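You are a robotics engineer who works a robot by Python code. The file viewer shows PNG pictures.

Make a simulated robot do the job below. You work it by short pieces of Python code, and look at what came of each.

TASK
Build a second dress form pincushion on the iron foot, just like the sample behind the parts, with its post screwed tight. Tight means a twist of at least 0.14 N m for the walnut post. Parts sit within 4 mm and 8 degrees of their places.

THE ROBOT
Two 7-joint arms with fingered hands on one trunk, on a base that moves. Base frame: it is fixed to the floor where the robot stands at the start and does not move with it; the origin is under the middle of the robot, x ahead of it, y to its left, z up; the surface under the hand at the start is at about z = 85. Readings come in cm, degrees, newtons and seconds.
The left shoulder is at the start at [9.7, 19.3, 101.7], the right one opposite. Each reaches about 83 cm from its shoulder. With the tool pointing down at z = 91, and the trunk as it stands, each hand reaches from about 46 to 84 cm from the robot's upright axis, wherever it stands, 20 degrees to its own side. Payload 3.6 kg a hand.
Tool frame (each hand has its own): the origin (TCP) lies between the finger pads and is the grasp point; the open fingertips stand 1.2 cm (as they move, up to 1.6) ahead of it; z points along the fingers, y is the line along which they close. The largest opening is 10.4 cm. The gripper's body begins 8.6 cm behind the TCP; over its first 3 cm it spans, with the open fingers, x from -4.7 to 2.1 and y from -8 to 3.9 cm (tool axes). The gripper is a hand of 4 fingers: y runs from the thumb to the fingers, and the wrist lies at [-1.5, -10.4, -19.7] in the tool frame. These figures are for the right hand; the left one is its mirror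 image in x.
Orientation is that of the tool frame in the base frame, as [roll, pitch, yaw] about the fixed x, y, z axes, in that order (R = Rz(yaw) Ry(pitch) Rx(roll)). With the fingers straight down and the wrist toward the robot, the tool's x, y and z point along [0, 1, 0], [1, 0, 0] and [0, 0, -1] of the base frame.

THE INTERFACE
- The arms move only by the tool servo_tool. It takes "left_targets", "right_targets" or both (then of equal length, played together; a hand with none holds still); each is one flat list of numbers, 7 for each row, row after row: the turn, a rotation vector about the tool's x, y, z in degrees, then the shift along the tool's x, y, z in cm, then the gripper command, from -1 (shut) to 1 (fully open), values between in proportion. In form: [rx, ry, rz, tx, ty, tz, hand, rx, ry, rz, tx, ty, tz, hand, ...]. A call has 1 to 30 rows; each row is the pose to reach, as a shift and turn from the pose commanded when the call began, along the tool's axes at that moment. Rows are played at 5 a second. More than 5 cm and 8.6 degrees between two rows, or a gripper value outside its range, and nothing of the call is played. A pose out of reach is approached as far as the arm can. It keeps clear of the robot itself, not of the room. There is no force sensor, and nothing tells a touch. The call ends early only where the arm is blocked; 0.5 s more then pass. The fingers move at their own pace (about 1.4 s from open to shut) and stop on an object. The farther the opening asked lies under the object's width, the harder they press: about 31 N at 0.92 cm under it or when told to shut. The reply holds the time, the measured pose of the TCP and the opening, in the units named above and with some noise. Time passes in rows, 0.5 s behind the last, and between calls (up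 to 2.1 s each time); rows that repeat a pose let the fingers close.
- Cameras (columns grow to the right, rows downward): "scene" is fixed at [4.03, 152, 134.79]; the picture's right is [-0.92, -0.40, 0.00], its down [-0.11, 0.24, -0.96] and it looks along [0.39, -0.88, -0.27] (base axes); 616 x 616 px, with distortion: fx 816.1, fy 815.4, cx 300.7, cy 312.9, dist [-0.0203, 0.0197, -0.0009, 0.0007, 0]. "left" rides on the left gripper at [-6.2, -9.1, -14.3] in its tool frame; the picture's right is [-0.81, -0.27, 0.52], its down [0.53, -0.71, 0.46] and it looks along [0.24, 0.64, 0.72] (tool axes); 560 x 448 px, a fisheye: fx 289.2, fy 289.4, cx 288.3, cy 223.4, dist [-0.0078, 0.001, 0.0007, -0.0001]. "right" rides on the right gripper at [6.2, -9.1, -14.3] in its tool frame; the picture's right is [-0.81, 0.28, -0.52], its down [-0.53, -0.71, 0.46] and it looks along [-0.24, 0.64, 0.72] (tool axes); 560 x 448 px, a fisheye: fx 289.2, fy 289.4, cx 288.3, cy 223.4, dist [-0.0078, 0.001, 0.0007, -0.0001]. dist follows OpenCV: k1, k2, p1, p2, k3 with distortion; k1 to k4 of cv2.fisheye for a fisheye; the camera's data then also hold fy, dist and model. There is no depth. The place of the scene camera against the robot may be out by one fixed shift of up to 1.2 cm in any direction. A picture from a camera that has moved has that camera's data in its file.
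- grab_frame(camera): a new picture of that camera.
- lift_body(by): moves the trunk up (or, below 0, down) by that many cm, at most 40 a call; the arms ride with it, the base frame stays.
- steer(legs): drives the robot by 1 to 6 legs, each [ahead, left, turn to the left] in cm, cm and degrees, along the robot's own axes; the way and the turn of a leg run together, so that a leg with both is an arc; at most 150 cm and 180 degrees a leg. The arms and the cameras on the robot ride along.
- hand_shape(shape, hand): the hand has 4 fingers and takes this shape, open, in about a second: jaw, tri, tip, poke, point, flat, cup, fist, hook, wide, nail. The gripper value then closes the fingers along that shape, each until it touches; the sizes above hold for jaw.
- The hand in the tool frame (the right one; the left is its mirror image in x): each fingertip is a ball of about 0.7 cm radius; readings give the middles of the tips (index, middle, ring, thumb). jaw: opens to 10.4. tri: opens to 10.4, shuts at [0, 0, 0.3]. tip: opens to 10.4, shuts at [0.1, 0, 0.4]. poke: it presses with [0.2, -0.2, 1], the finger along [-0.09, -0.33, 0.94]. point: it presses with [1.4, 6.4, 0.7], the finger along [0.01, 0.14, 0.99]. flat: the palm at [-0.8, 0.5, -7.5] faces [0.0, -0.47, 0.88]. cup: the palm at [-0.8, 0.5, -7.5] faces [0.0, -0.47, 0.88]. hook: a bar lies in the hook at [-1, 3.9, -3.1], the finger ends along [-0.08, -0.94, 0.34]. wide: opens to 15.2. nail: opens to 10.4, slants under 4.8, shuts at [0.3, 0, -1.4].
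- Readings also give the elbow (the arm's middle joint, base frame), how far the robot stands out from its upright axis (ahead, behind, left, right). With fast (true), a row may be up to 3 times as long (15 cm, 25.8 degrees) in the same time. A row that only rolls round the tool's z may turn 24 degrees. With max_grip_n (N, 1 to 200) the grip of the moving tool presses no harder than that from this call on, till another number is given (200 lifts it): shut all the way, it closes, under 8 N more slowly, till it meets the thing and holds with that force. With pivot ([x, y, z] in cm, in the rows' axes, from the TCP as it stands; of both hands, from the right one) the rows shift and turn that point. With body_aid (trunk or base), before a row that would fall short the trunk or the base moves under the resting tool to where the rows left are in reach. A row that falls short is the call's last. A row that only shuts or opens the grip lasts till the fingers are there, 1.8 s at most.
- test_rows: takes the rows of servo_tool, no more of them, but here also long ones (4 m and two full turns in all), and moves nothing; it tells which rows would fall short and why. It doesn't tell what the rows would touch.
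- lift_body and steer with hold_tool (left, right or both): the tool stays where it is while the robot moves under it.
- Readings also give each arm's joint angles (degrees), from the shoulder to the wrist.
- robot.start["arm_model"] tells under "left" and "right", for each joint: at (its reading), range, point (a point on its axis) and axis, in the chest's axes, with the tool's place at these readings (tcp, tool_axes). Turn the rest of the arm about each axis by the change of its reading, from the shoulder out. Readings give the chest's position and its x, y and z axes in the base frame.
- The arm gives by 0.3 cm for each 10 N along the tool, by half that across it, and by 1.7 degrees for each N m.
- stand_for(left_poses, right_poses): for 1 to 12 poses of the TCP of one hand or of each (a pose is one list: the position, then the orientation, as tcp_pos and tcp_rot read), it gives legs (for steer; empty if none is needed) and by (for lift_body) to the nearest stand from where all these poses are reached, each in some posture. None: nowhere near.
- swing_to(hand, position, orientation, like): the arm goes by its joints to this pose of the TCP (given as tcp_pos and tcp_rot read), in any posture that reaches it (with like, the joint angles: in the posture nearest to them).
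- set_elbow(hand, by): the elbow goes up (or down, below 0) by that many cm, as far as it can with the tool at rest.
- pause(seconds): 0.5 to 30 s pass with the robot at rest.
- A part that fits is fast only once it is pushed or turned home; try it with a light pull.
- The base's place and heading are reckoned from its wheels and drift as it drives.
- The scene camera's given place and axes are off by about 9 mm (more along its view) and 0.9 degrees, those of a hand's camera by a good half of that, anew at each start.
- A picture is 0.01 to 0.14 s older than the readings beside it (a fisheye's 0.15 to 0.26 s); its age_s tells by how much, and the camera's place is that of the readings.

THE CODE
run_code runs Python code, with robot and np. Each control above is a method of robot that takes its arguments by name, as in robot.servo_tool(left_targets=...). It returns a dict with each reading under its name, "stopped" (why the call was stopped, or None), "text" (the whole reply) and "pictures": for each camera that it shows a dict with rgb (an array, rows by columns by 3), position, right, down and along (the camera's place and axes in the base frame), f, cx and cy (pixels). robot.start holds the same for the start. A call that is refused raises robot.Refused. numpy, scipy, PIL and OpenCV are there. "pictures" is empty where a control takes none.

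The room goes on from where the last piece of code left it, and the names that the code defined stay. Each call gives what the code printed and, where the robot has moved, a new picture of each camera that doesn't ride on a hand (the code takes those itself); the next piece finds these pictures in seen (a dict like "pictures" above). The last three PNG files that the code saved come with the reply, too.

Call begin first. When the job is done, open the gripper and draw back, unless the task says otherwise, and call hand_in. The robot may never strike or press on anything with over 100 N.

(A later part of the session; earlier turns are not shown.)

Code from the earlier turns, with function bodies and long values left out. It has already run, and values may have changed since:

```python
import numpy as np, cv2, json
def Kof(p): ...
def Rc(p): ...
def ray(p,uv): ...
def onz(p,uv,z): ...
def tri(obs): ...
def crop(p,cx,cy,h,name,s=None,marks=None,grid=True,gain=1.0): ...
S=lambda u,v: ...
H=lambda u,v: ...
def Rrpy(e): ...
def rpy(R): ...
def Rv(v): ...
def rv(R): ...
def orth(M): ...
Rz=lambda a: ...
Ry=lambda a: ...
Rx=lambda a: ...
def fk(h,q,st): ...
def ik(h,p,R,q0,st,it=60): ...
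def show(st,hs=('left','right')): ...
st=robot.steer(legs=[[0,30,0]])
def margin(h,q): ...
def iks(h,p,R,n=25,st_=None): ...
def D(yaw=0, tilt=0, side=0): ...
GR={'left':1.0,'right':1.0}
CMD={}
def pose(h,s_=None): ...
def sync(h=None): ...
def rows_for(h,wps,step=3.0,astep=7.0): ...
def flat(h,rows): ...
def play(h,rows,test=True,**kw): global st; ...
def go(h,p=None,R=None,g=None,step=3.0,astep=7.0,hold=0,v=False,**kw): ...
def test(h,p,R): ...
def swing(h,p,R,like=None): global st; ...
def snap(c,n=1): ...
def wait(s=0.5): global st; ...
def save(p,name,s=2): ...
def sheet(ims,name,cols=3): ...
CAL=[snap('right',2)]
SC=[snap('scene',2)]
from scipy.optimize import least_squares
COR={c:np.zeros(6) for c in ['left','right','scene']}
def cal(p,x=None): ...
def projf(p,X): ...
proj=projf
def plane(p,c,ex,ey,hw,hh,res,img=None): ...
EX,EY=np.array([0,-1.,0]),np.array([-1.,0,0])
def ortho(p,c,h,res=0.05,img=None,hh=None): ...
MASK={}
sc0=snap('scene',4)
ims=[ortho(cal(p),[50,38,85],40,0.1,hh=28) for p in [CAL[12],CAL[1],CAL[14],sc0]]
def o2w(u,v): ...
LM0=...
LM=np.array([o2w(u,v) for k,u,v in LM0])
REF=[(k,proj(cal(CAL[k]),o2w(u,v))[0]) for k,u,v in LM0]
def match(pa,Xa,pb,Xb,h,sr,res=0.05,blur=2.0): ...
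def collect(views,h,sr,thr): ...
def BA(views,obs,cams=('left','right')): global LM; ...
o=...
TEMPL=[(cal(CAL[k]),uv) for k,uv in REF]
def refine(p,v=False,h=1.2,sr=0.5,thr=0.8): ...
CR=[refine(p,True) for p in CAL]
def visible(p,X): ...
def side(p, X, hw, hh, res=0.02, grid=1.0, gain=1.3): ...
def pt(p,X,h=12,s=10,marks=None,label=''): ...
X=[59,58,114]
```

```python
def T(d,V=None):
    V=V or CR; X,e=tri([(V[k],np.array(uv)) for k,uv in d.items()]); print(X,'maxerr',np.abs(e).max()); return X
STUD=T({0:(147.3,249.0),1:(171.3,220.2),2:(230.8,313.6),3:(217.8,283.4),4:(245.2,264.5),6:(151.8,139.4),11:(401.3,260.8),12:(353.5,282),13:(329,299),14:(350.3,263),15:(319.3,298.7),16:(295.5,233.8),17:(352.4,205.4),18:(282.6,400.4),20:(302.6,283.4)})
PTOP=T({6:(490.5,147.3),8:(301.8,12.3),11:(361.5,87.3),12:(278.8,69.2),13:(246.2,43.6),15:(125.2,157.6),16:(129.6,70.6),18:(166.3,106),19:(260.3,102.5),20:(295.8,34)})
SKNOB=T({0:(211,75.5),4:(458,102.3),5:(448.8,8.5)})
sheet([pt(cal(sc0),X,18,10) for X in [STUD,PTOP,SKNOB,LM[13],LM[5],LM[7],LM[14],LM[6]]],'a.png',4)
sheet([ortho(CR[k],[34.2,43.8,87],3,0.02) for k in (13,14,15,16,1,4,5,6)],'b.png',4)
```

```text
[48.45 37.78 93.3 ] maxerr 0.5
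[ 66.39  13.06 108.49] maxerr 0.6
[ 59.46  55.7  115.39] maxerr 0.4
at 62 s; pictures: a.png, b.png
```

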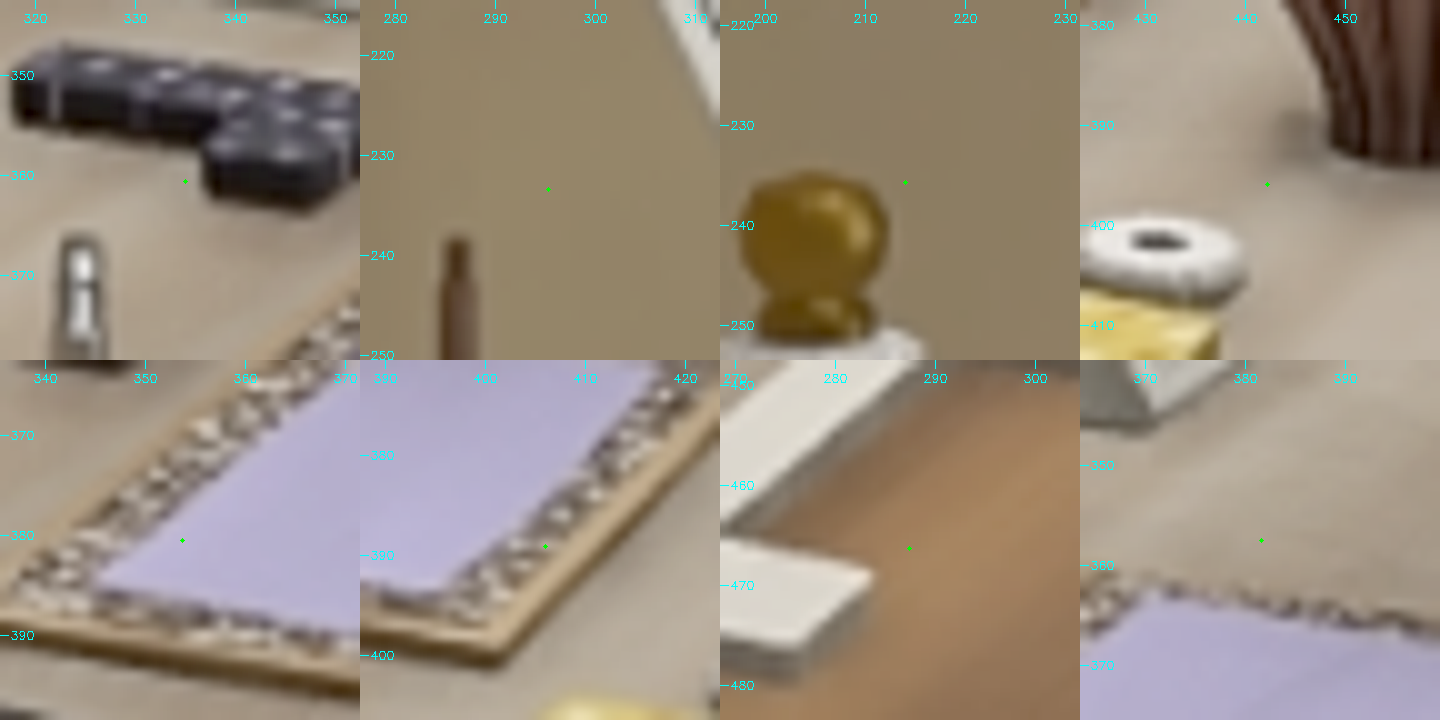

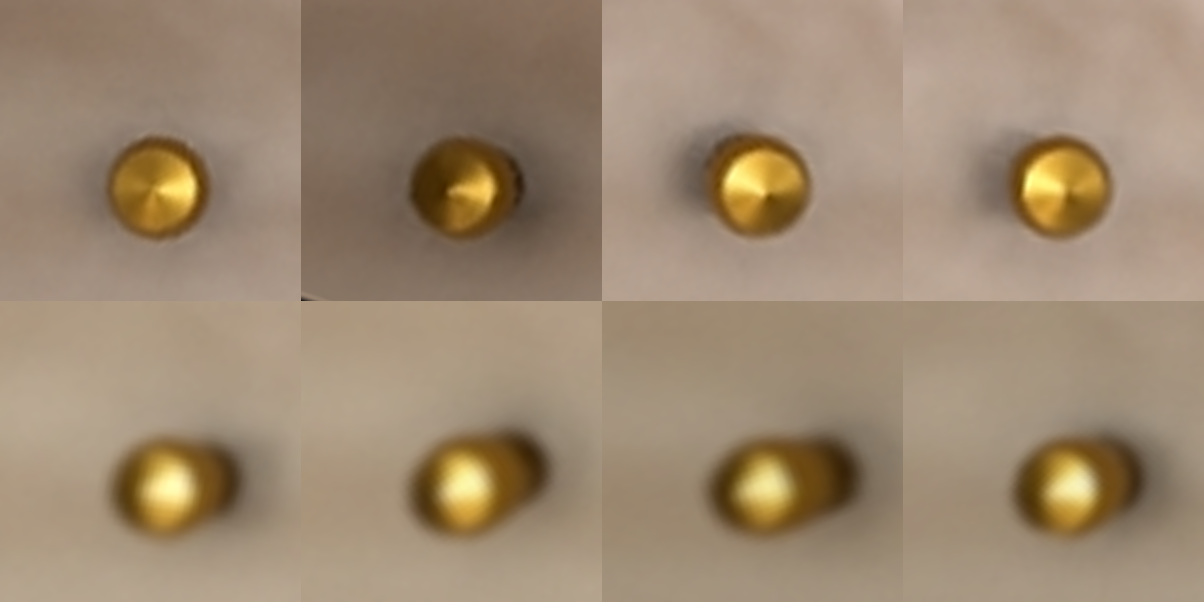

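```python
KNOB=np.array([33.45,43.62,87.0])
Xs=[STUD,PTOP,SKNOB,LM[13]+[0,0,0.05]]; U=[(324.5,366.4),(286.2,238.4),(204.9,241.0),(431.4,401.6)]
def fit(Xs,U):
    r=least_squares(lambda x:np.r_[(proj(cal(sc0,x),Xs)-U).ravel(),x*0.15],COR['scene'],loss='soft_l1',f_scale=0.3); COR['scene']=r.x; print(r.x,r.fun[:-6].reshape(-1,2).T)
fit(Xs,U)
for j,(pa,u) in enumerate(TEMPL):
    if j in (5,6,7,8,9,10,17,18,15,11,12,0):
        m=match(pa,onz(pa,u,LM[j][2]),cal(sc0),LM[j],1.2 if j not in (15,11,12,0) else 0.9,0.9,blur=4)
        print(j,m, None if m is None else m[0]-proj(cal(sc0),LM[j])[0])
        if m and m[1]>0.8: Xs.append(LM[j]);U.append(m[0])
fit(Xs,U)
S0=cal(sc0)
sheet([side(S0,[59.46,55.7,101],6,16.5,0.025),side(S0,[66.39,13.06,101],3,16.5,0.025),side(S0,[48.45,37.78,101],6,16.5,0.025)],'a.png',3)
CUSH=tri([(CR[8],(201.5,427)),(CR[9],(203,425))])
sheet([ortho(CR[k],[39,-4,89],8,0.03) for k in (8,9,13,17,18,19)],'b.png',3)
```

```text
[ 0.06 -0.49 -0.28  0.17  0.67 -0.44] [[ 0.29 -0.04 -0.08 -0.1 ]
 [-0.23  0.01  0.03  0.16]]
0 (array([241.97, 396.01]), np.float32(0.90051275)) [0.42 0.16]
5 (array([343.51, 386.16]), np.float32(0.94498485)) [0.19 0.27]
6 (array([371.97, 362.94]), np.float32(0.91583997)) [ 0.65 -0.02]
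7 (array([395.74, 394.79]), np.float32(0.96877843)) [ 0.44 -0.09]
8 (array([367.97, 391.27]), np.float32(0.93005204)) [0.38 0.22]
9 (array([353.57, 372.88]), np.float32(0.94983685)) [0.51 0.22]
10 (array([408.18, 384.88]), np.float32(0.9547042)) [ 0.26 -0.02]
11 (array([419.98, 419.15]), np.float32(0.9176831)) [ 0.19 -0.3 ]
12 (array([424.27, 409.65]), np.float32(0.85546964)) [0.2  0.41]
15 (array([177.84, 477.42]), np.float32(0.9366994)) [ 0.62 -0.79]
17 (array([420.07, 369.9 ]), np.float32(0.8943234)) [ 0.39 -0.02]
18 (array([393.84, 365.6 ]), np.float32(0.9375105)) [0.44 0.13]
[ 0.24 -0.22 -0.45  0.29  0.57 -0.38] [[ 0.52  0.28  0.05  0.15 -0.    0.16 -0.27 -0.15 -0.07 -0.14  0.05  0.01  0.03 -0.3  -0.04 -0.08]
 [-0.28  0.43  0.05  0.03 -0.08 -0.21  0.2   0.04 -0.21 -0.08  0.03  0.06 -0.59  0.37  0.11  0.01]]
at 62 s; pictures: a.png, b.png
```

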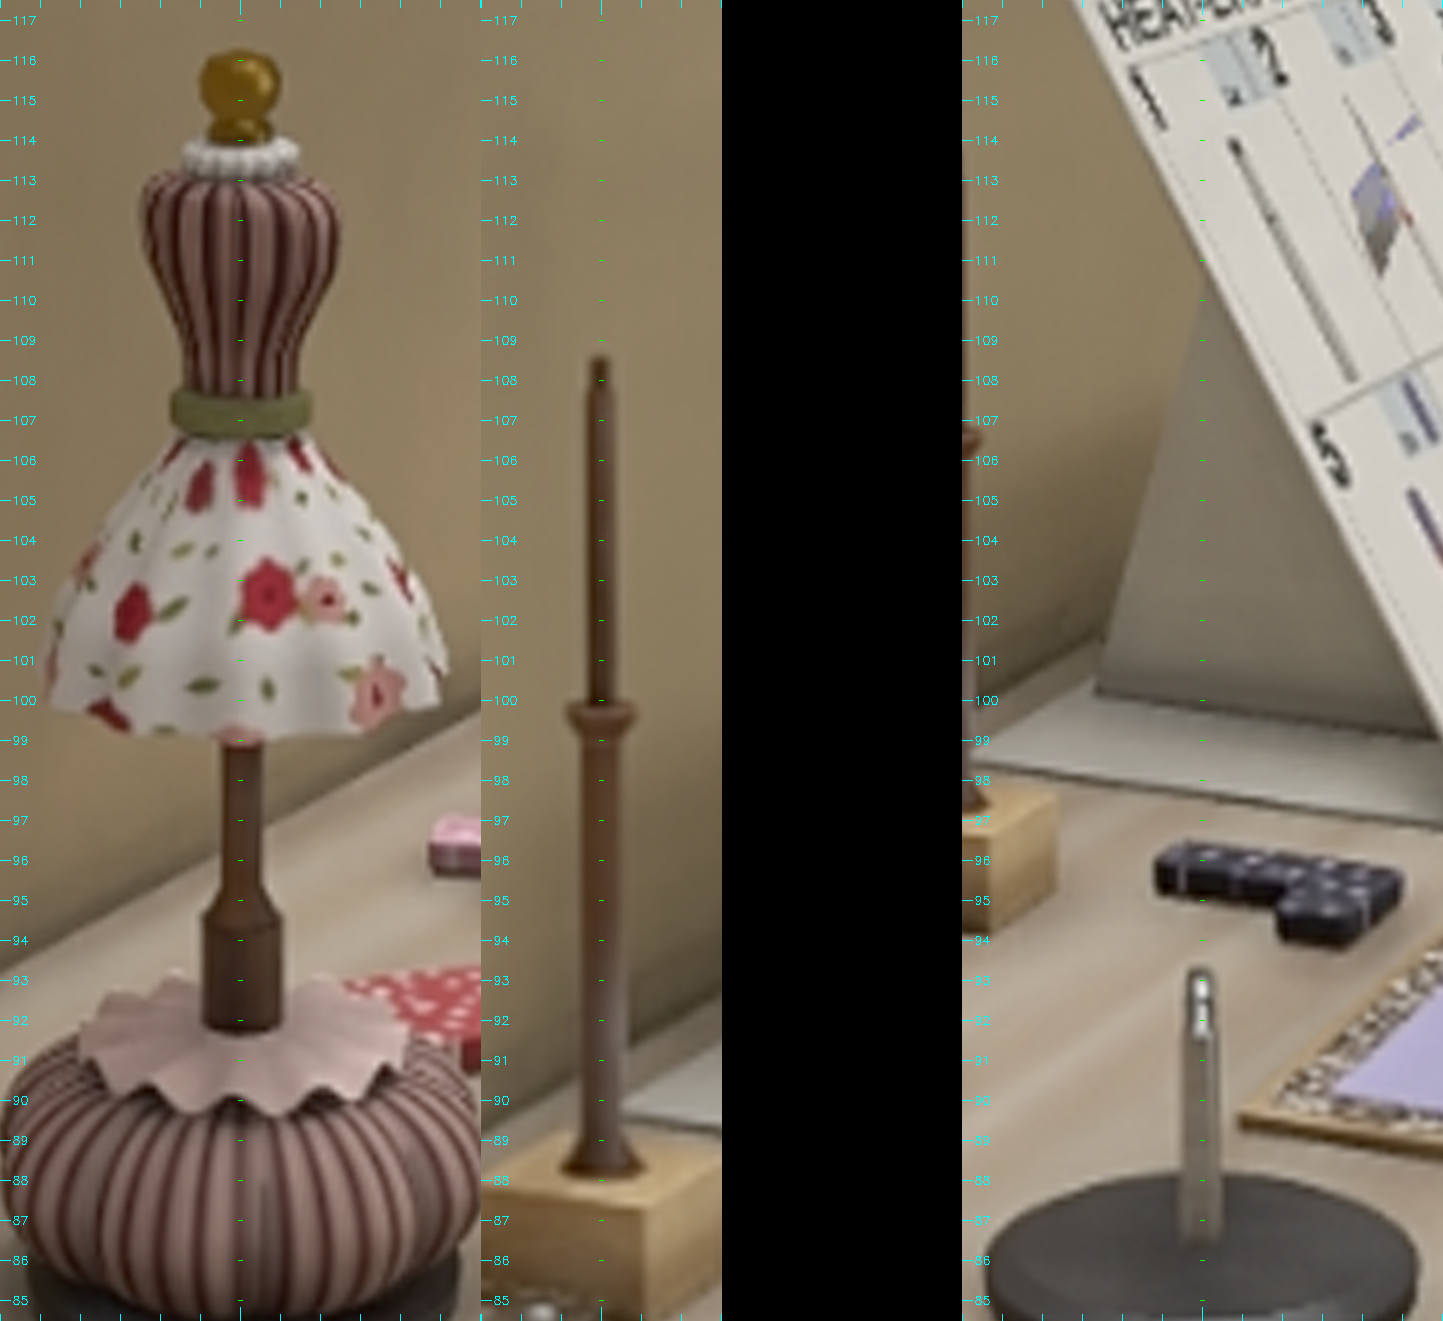

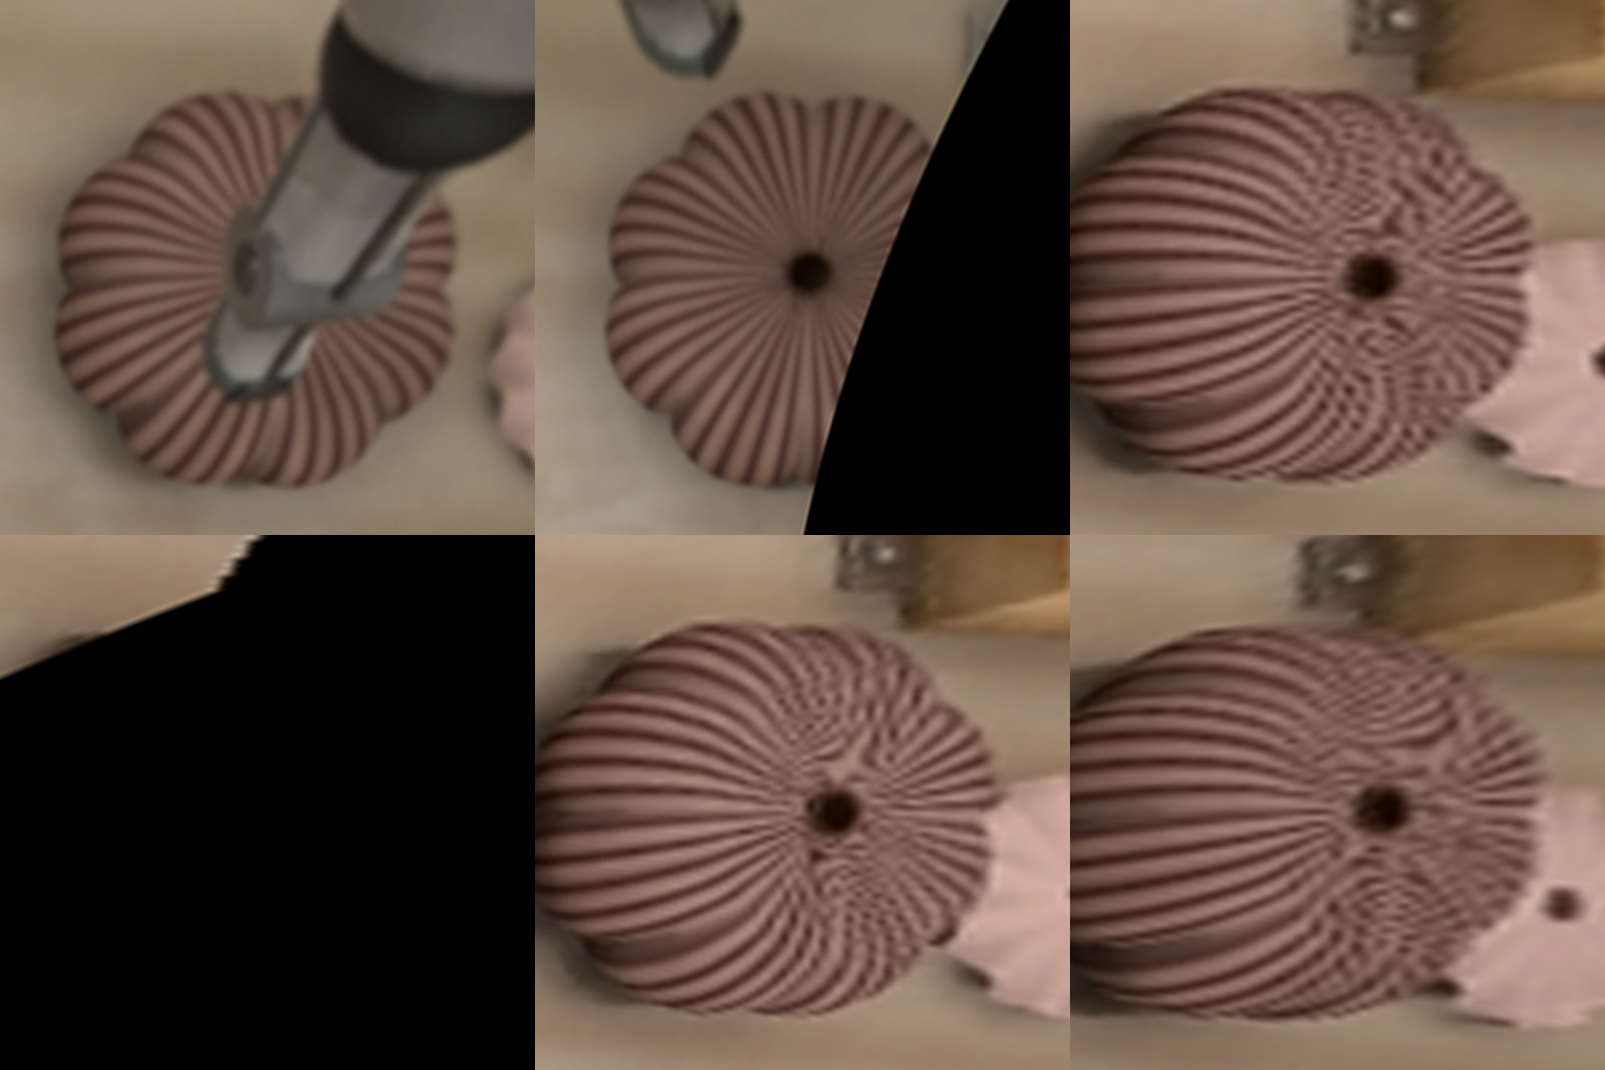

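```python
go('left',[40,48,118],D(-35),v=True)
go('left',[38,60,128],D(-30),v=True)
go('right',[40,-3.5,104],D(40),v=True)
def shape(h,s_):
    global st
    st=robot.hand_shape(shape=s_,hand=h); GR[h]=1.0; print(st[h+'_gripper_width'],st[h+'_fingertips'])
shape('right','wide')
for g in (0.8,0.6,0.5,1.0):
    go('right',g=g,hold=2); print(g,st['right_gripper_width'],st['right_fingertips'])
V=[]
for p,R in [([43,-8,102],D(40)),([41,-12,104],D(10))]:
    go('right',p,R,v=True); wait(0.7); V.append(refine(snap('right',2),True))
sheet(V,'a.png',2)
sheet([ortho(p,[38,-9,86],13,0.04) for p in V],'b.png',2)
```

```text
left at [40.15, 48.01, 117.74] [180.0, 0.2, 55.3] err [ 0.15  0.01 -0.26] [-0.16  0.11  0.3 ] w 10.37 q [-12. 111.  64. 128. 106. -65.  23.]
left at [38.27, 60.05, 127.67] [179.9, 0.2, 59.9] err [ 0.27  0.05 -0.33] [-0.22  0.01 -0.1 ] w 10.37 q [  1. 103.  67. 109. 116. -88.   7.]
right at [40.08, -3.51, 103.85] [179.8, 0.3, 129.8] err [ 0.08 -0.01 -0.15] [-0.1  -0.35 -0.2 ] w 10.38 q [109.  96. -80. 121. 103. -58. -17.]
14.8 [[0.59, 8.32, -1.32], [-1.07, 8.23, -1.15], [-2.86, 8.03, -1.36], [-0.07, -8.33, -1.48]]
0.8 13.7 [[0.64, 7.4, -0.71], [-1.17, 7.44, -0.64], [-2.77, 7.64, -1.14], [0.01, -7.64, -0.71]]
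0.6 12.2 [[0.62, 6.71, -0.21], [-1.11, 6.85, -0.12], [-2.7, 6.9, -0.44], [0.04, -6.81, -0.4]]
0.5 11.38 [[0.58, 6.22, 0.03], [-1.03, 6.34, 0.18], [-2.76, 6.52, -0.14], [0.02, -6.41, -0.13]]
1.0 15.2 [[0.61, 8.21, -1.35], [-1.06, 8.29, -1.36], [-2.7, 8.31, -1.67], [0.02, -8.41, -1.47]]
right at [43.09, -7.93, 101.92] [179.8, 0.2, 130.2] err [ 0.09  0.07 -0.08] [-0.02 -0.28  0.2 ] w 15.2 q [106.  93. -82. 108. 108. -57. -30.]
refine 15 [ 0.04  0.   -0.02  0.08  0.06  0.02] 0.07
right at [40.92, -11.89, 103.98] [179.7, 0.0, 99.8] err [-0.08  0.11 -0.02] [ 0.05 -0.3  -0.2 ] w 15.2 q [104. 102. -77. 118.  88. -55.   8.]
refine 10 [ 0.04 -0.04  0.01  0.07 -0.03  0.07] 0.08
at 77 s; pictures: scene, a.png, b.png
```

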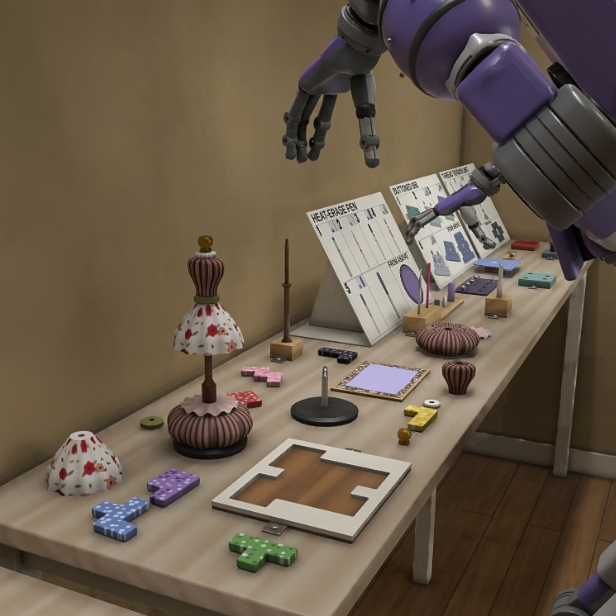

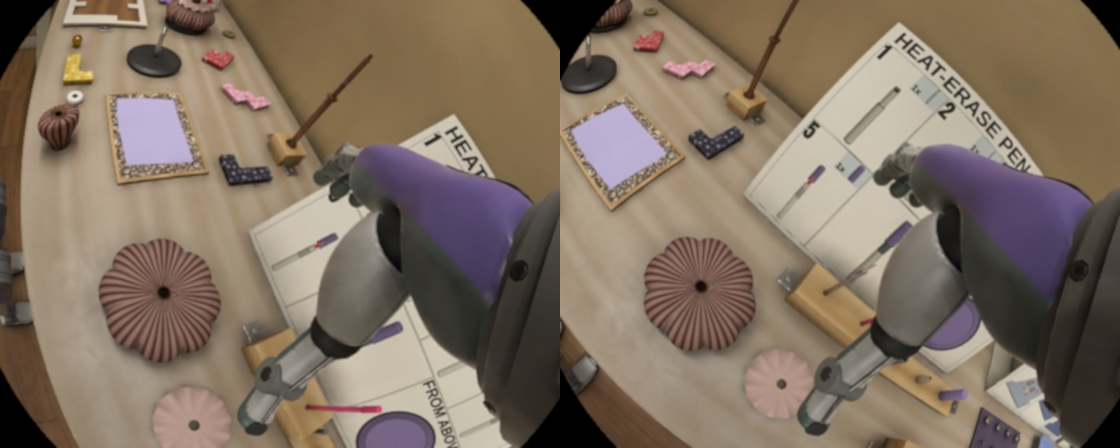

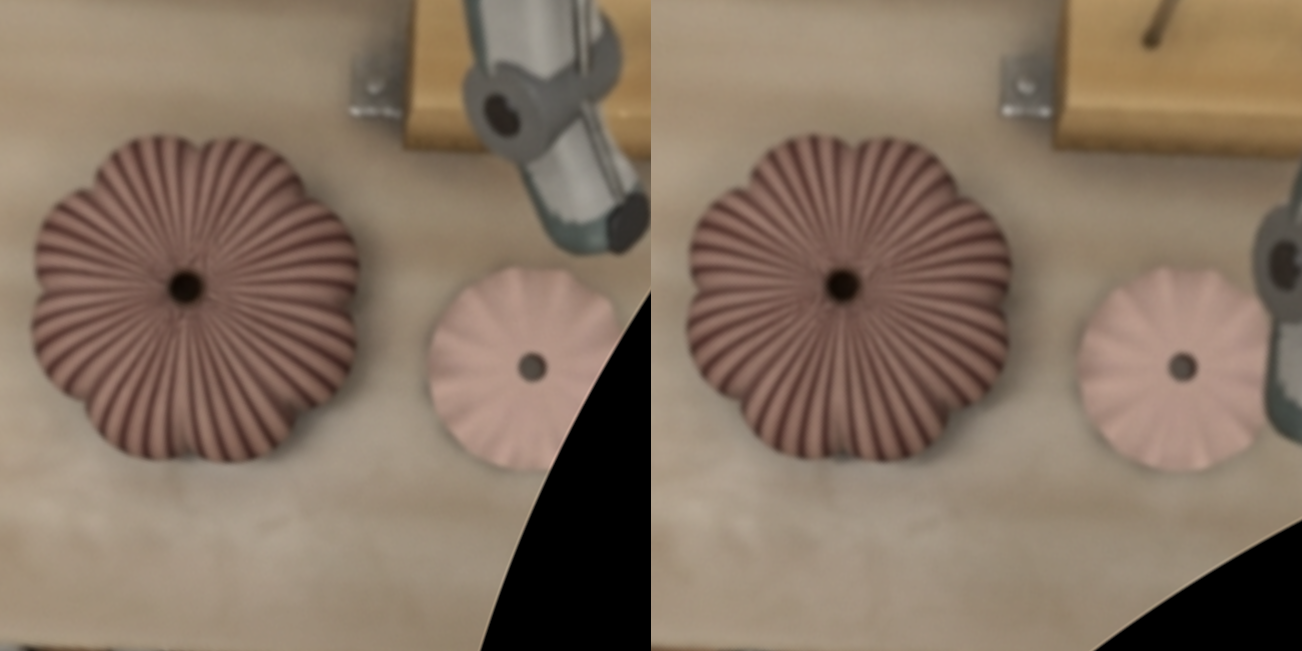

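```python
def hole(p,X,h=1.0,res=0.02,frac=0.5,dbg=None):
    X=np.array(X,float); a=ortho(p,X,h,res); g=cv2.GaussianBlur(a.astype(np.float32).mean(2),(0,0),2)
    n=g.shape[0]; c=n//2; yy,xx=np.mgrid[:n,:n]; rr=np.hypot(yy-c,xx-c)*res
    lo=g[rr<h*0.6].min(); hi=np.median(g[(rr>h*0.8)&(rr<h)]); m=((g<lo+(hi-lo)*frac)&(rr<h)).astype(np.uint8)
    k,lab,stt,cen=cv2.connectedComponentsWithStats(m); gg=np.where(rr<h*0.6,g,999); i=lab.ravel()[gg.argmin()]
    W=X+EX*(cen[i][0]-c)*res+EY*(cen[i][1]-c)*res
    if dbg is not None:
        cs,_=cv2.findContours((lab==i).astype(np.uint8),0,1); a=a.copy(); cv2.drawContours(a,cs,-1,(0,255,0),1); dbg.append(cv2.resize(a,None,fx=2,fy=2))
    return proj(p,W)[0],W,2*np.sqrt(stt[i,4]/np.pi)*res
def trihole(ps,X,**kw):
    for it in range(2):
        dbg=[]; o=[hole(p,X,dbg=dbg,**kw) for p in ps]; X,e=tri([(p,a[0]) for p,a in zip(ps,o)])
    print(X,np.abs(e).max(),[round(a[2],2) for a in o]); return X,dbg
CUSH,d1=trihole([V[0],V[1],CR[9],CR[13],CR[18],CR[19]],[38.9,-3.8,90.2],h=1.3)
DOI,d2=trihole([V[0],V[1],CR[8],CR[18]],[36.2,-17.0,86.3],h=1.2)
sheet(d1+d2,'a.png',5)
sheet([ortho(CR[k],[59.46,55.7,89.2],7.5,0.03) for k in (2,3,13,17)]+[ortho(V[0],[CUSH[0],CUSH[1],88.1],7.5,0.03),ortho(CR[17],[59.46,55.7,91.7],7.5,0.03)],'b.png',3)
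sheet([side(S0,[CUSH[0],CUSH[1],88],8,5,0.02),side(CR[18],[CUSH[0],CUSH[1],88],8,5,0.02),side(S0,[DOI[0],DOI[1],88],8,5,0.02),side(CR[18],[DOI[0],DOI[1],88],8,5,0.02)],'c.png',2)
```

```text
[38.62 -4.1  89.63] 0.1 [np.float64(1.21), np.float64(1.2), np.float64(1.27), np.float64(1.4), np.float64(1.37), np.float64(1.42)]
[ 36.31 -17.26  86.09] 0.1 [np.float64(1.1), np.float64(1.1), np.float64(1.01), np.float64(1.05)]
at 77 s; pictures: a.png, b.png, c.png
```

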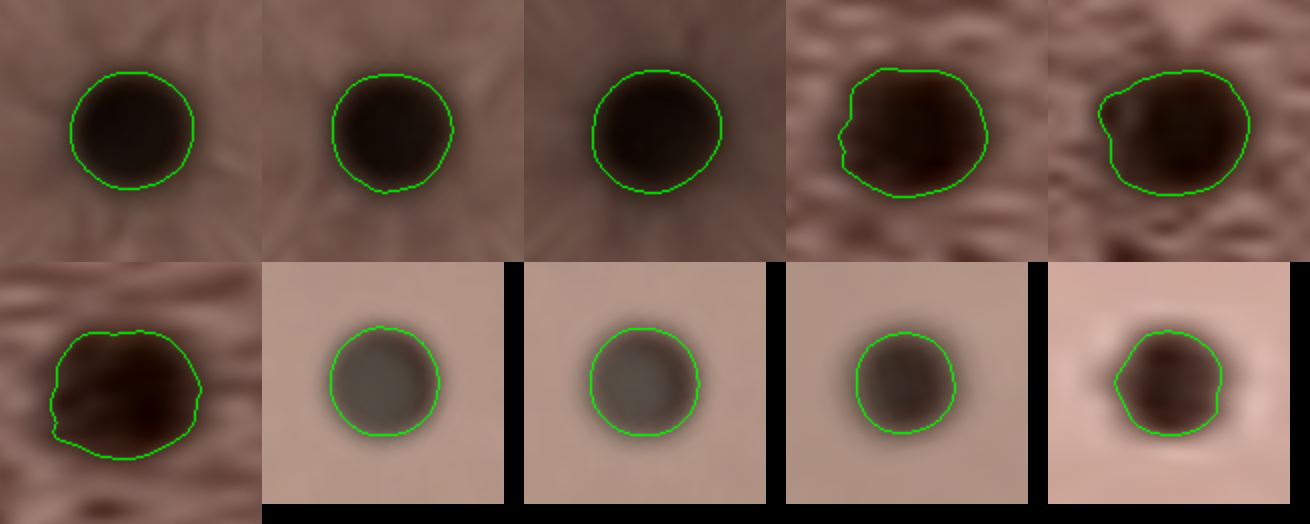

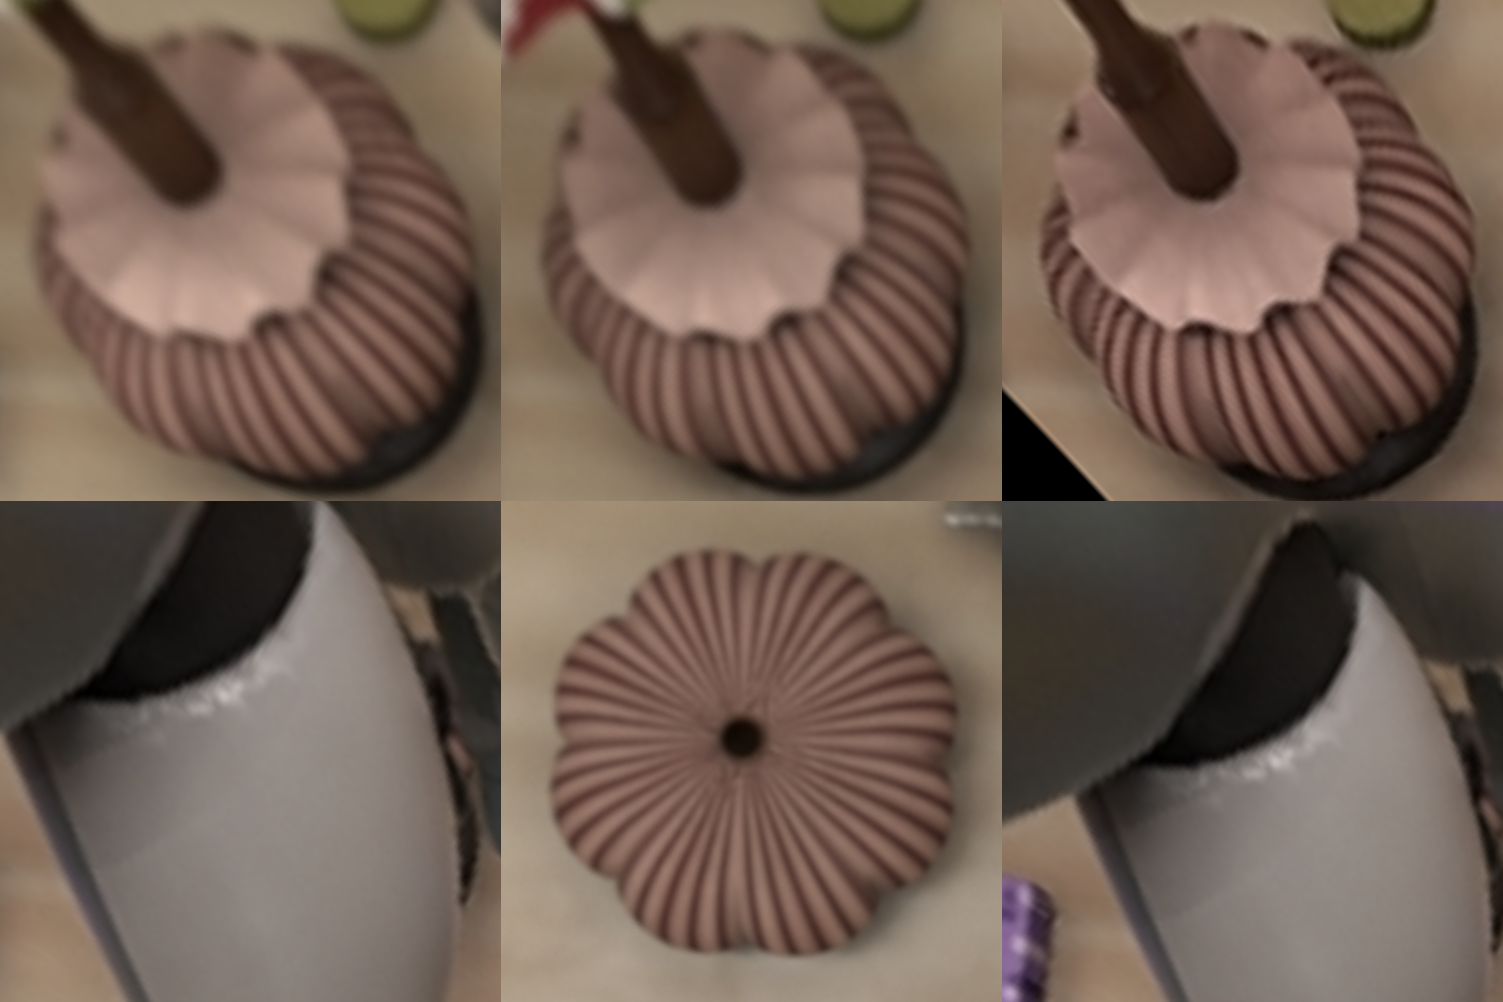

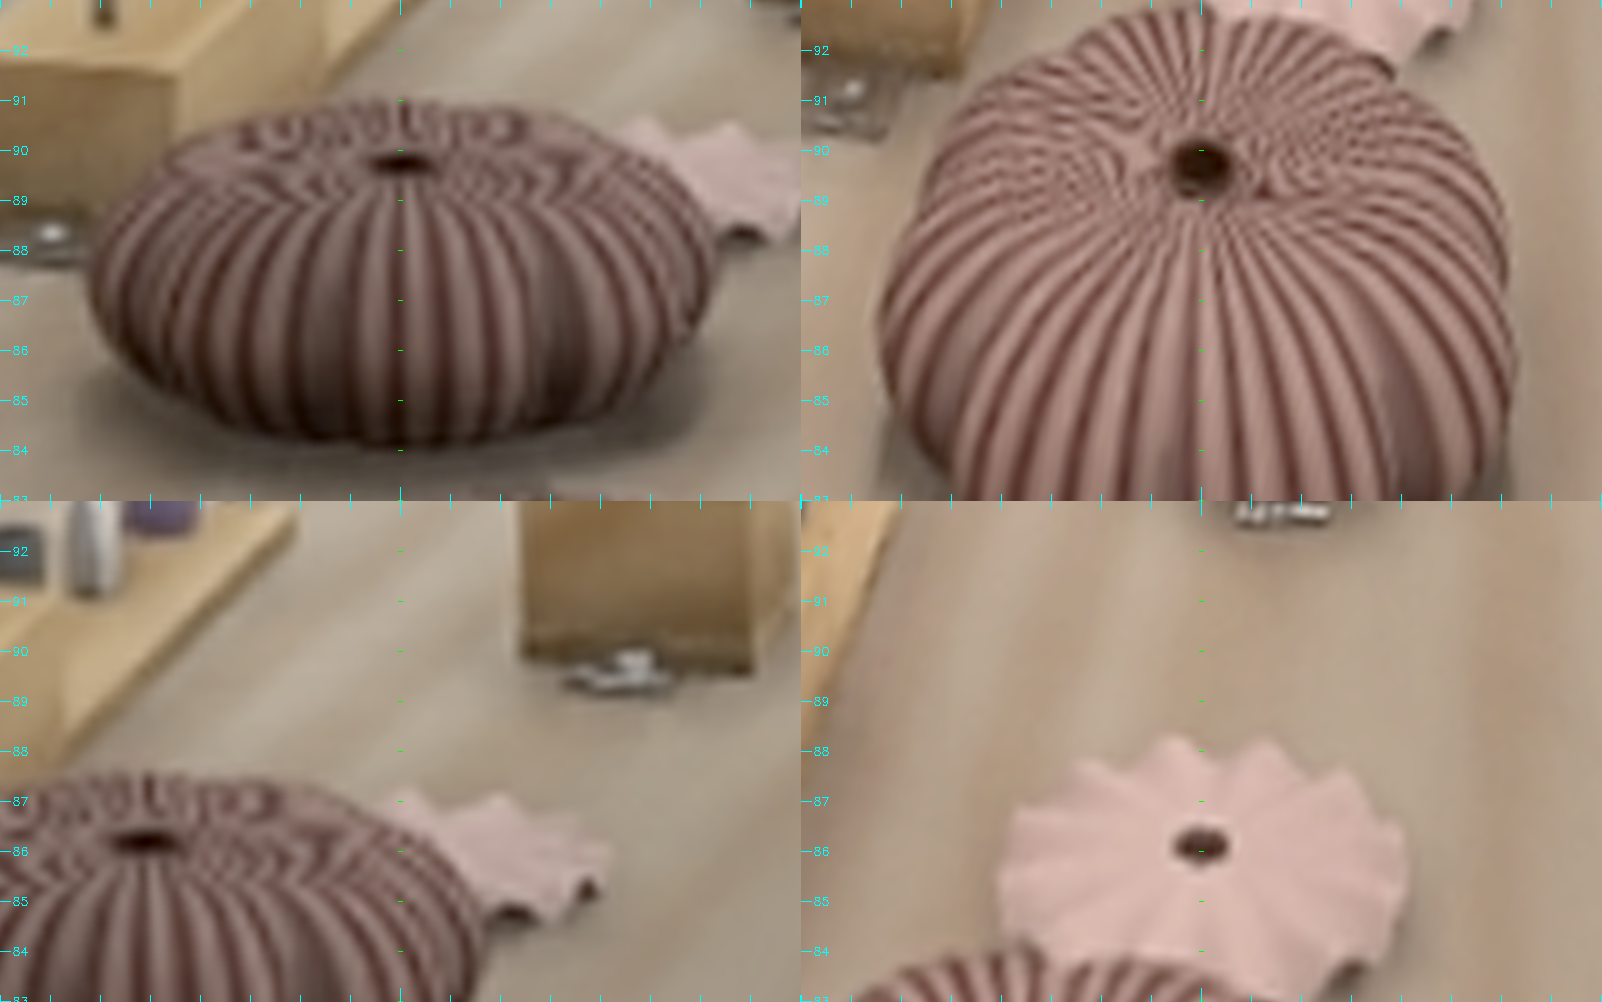

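```python
def settle(h,p,R=None,n=2,tol=0.04):
    # correct the command so that the measured pose is p,R
    p=np.array(p,float); R=CMD[h][1] if R is None else R
    for i in range(n):
        pm,Rm=pose(h); e=p-pm; er=rv(R@Rm.T)
        if np.linalg.norm(e)<tol and np.linalg.norm(er)<0.25: break
        go(h,CMD[h][0]+e,Rv(er)@CMD[h][1],hold=1)
    pm,Rm=pose(h); print(h,'settled',pm,pm-p,rv(Rm@R.T),'w',st[h+'_gripper_width'])
Rg=D(42); pg=np.array([CUSH[0],CUSH[1],87.3])+Rg@[0.3,0,0]
go('right',pg+[0,0,14],Rg); go('right',pg+[0,0,5],Rg,step=2,v=True); wait(0.5)
a=refine(snap('right',2),True); b=cal(snap('scene',2))
print(hole(a,CUSH,1.3)[1])
sheet([cv2.resize(a['rgb'],None,fx=1.6,fy=1.6),crop(b,450,310,70,None,s=5,gain=1.3)],'a.png',2)
```

```text
right at [38.55, -3.86, 92.34] [179.9, 0.1, 132.0] err [0.13 0.02 0.04] [-0.01 -0.14  0.  ] w 15.2 q [ 93.  96. -88. 119.  99. -37. -28.]
refine 11 [-0.01  0.03  0.    0.06 -0.05  0.05] 0.08
[38.66 -4.11 89.63]
at 81 s; pictures: scene, a.png
```

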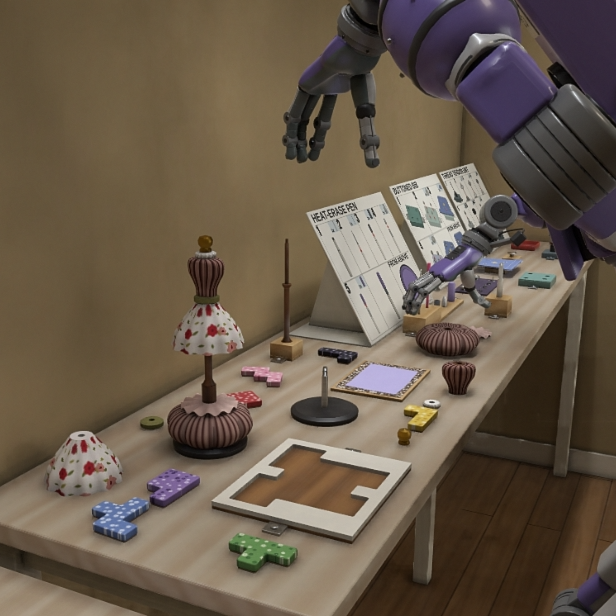

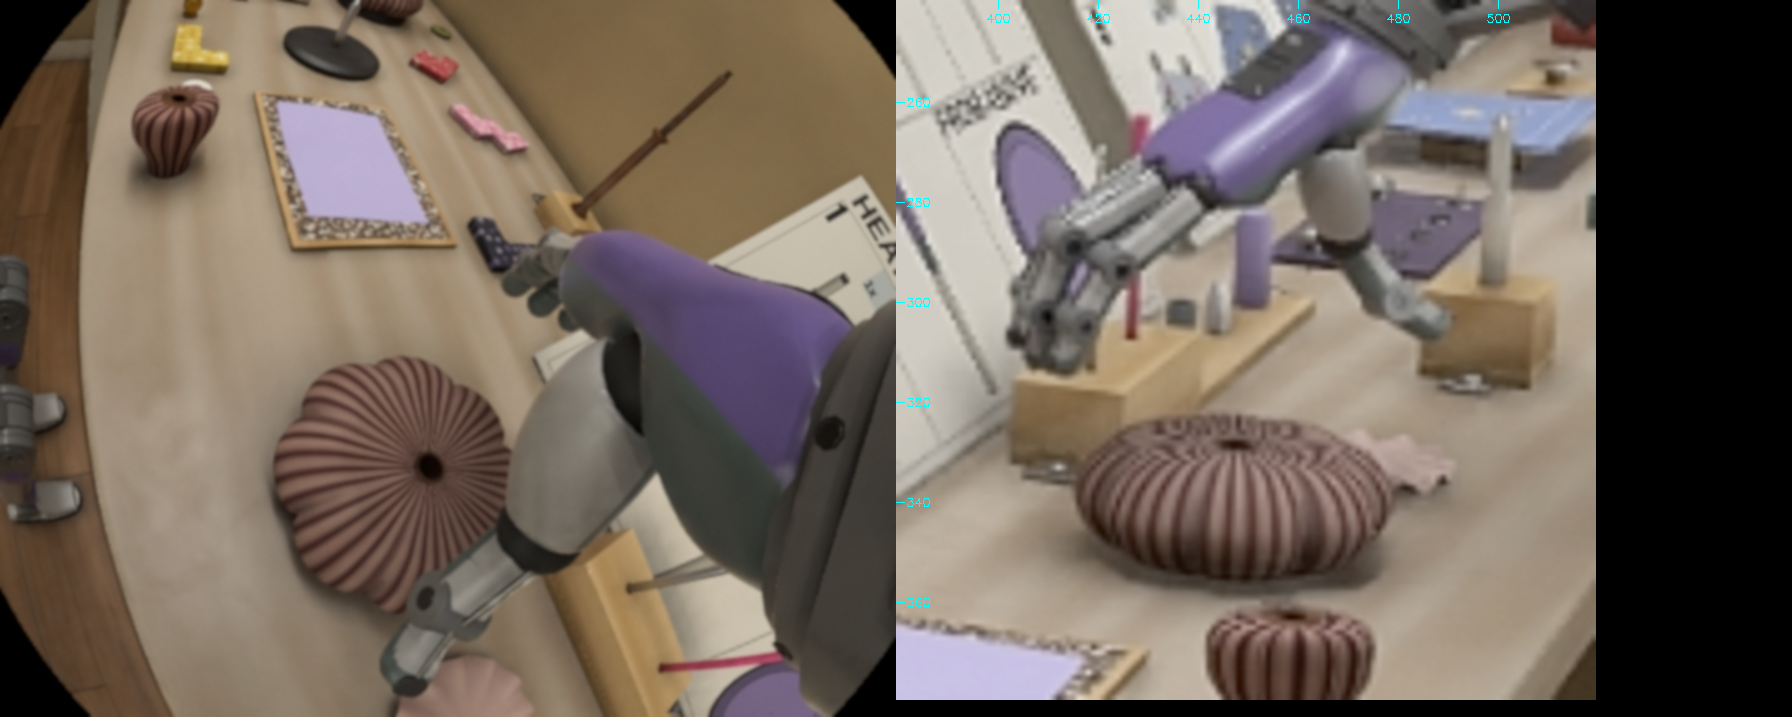

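```python
def toolview(p,h,c=(0,0,-3),hw=10,hh=7,res=0.025,axis='y'):
    P_,R_=pose(h); ex=R_[:,1] if axis=='y' else R_[:,0]; 
    a=plane(p,P_+R_@np.array(c,float),ex,R_[:,2],hw,hh,res); a=np.clip(255*(a/255.)**(1/1.4),0,255).astype(np.uint8); H_,W=a.shape[:2]
    k=1 if axis=='y' else 0
    f=lambda y,z:(int(round(W//2+(y-c[k])/res)),int(round(H_//2+(z-c[2])/res)))
    for y in range(-12,13):
        for z in range(-12,13): cv2.circle(a,f(y,z),1 if (y or z) else 3,(0,255,255),-1)
    for t in st[h+'_fingertips']: cv2.circle(a,f(t[k],t[2]),int(0.7/res),(0,255,0),1)
    return a
ims=[]
for g in (0.62,0.8):
    go('right',g=g,hold=3); wait(0.5); print(st['right_gripper_width'],st['right_fingertips']); ims.append(toolview(cal(snap('scene',3)),'right'))
sheet(ims,'a.png',2)
```

```text
12.4 [[0.68, 6.8, -0.29], [-1.09, 6.88, -0.21], [-2.67, 7.01, -0.65], [-0.03, -6.89, -0.46]]
13.9 [[0.52, 7.48, -0.85], [-1.04, 7.64, -0.62], [-2.74, 7.61, -1.12], [-0.04, -7.6, -0.88]]
at 85 s; pictures: scene, a.png
```

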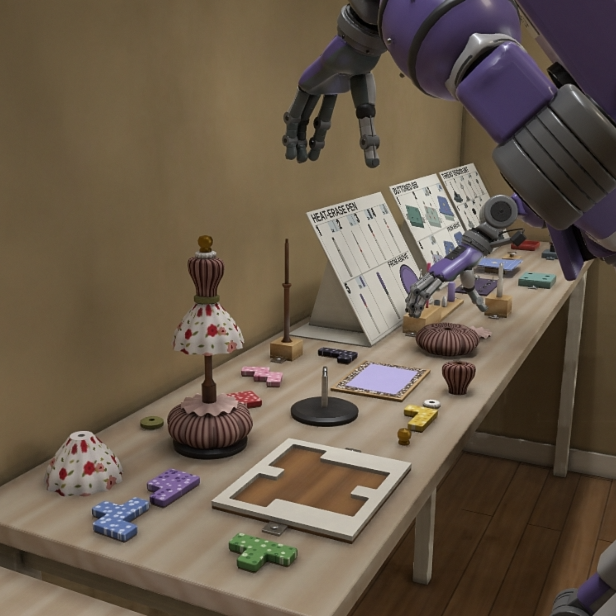

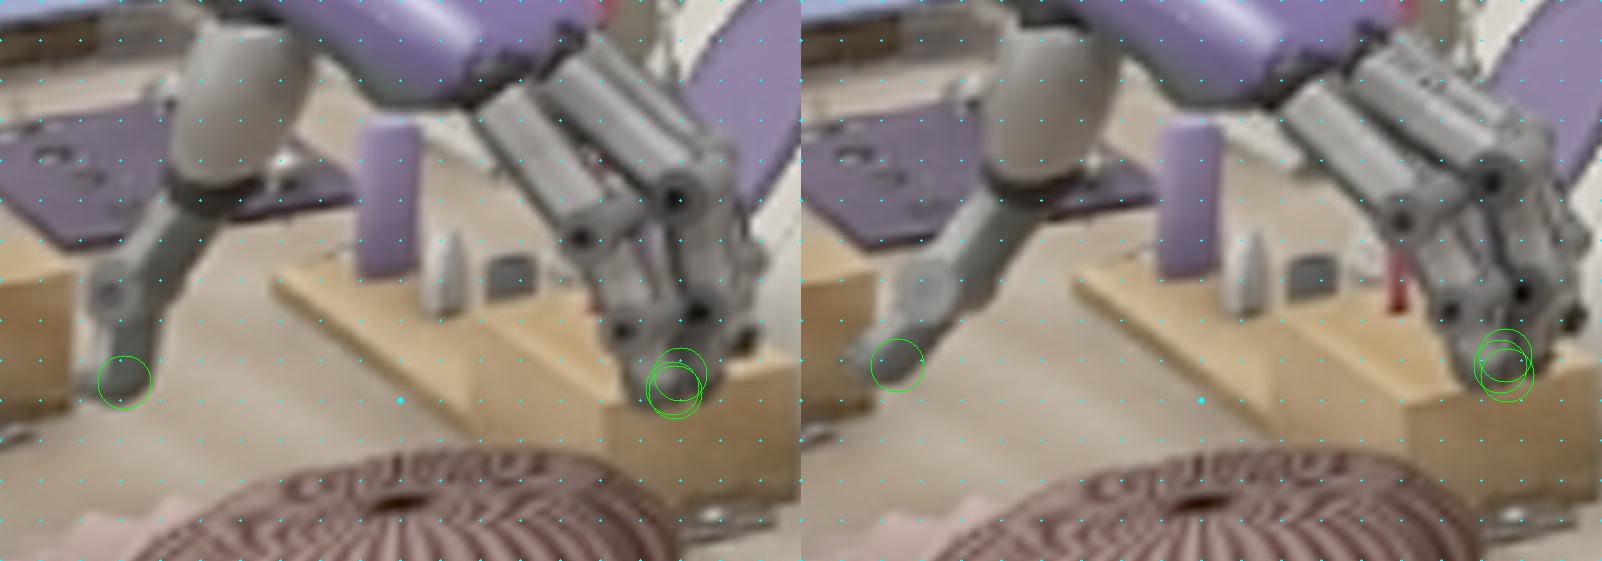

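```python
go('right',g=0.92,hold=1)
go('right',pg+[0,0,1.5],Rg,step=1.2); go('right',pg,Rg,step=0.7); settle('right',pg,Rg)
a=refine(snap('right',2),True); print(hole(a,CUSH,1.3)[1])
go('right',g=0.66,hold=2,max_grip_n=10); go('right',g=0.2,hold=5,max_grip_n=10,v=True); print(st['right_fingertips']); wait(0.5)
a=refine(snap('right',2),True); print(hole(a,CUSH,1.3)[1]); b=cal(snap('scene',2))
sheet([cv2.resize(a['rgb'],None,fx=1.6,fy=1.6),toolview(b,'right')],'a.png',2)
```

```text
right settled [38.43 -3.91 87.3 ] [ 0.01 -0.03  0.  ] [-0.01 -0.14  0.  ] w 14.72
refine 10 [0.01 0.08 0.05 0.02 0.02 0.  ] 0.09
[38.65 -4.09 89.63]
right at [38.44, -3.83, 87.47] [-179.9, -0.1, 132.2] err [0.03 0.   0.16] [ 0.  -0.   0.2] w 11.53 q [ 88.  92. -92. 116.  97. -29. -30.]
[[0.65, 6.72, -0.1], [-1.1, 6.51, 0.13], [-2.75, 6.06, -0.03], [-0.11, -6.58, -0.24]]
refine 10 [-0.03  0.02 -0.02  0.02 -0.03 -0.08] 0.09
[38.41 -3.85 89.63]
at 93 s; pictures: scene, a.png
```

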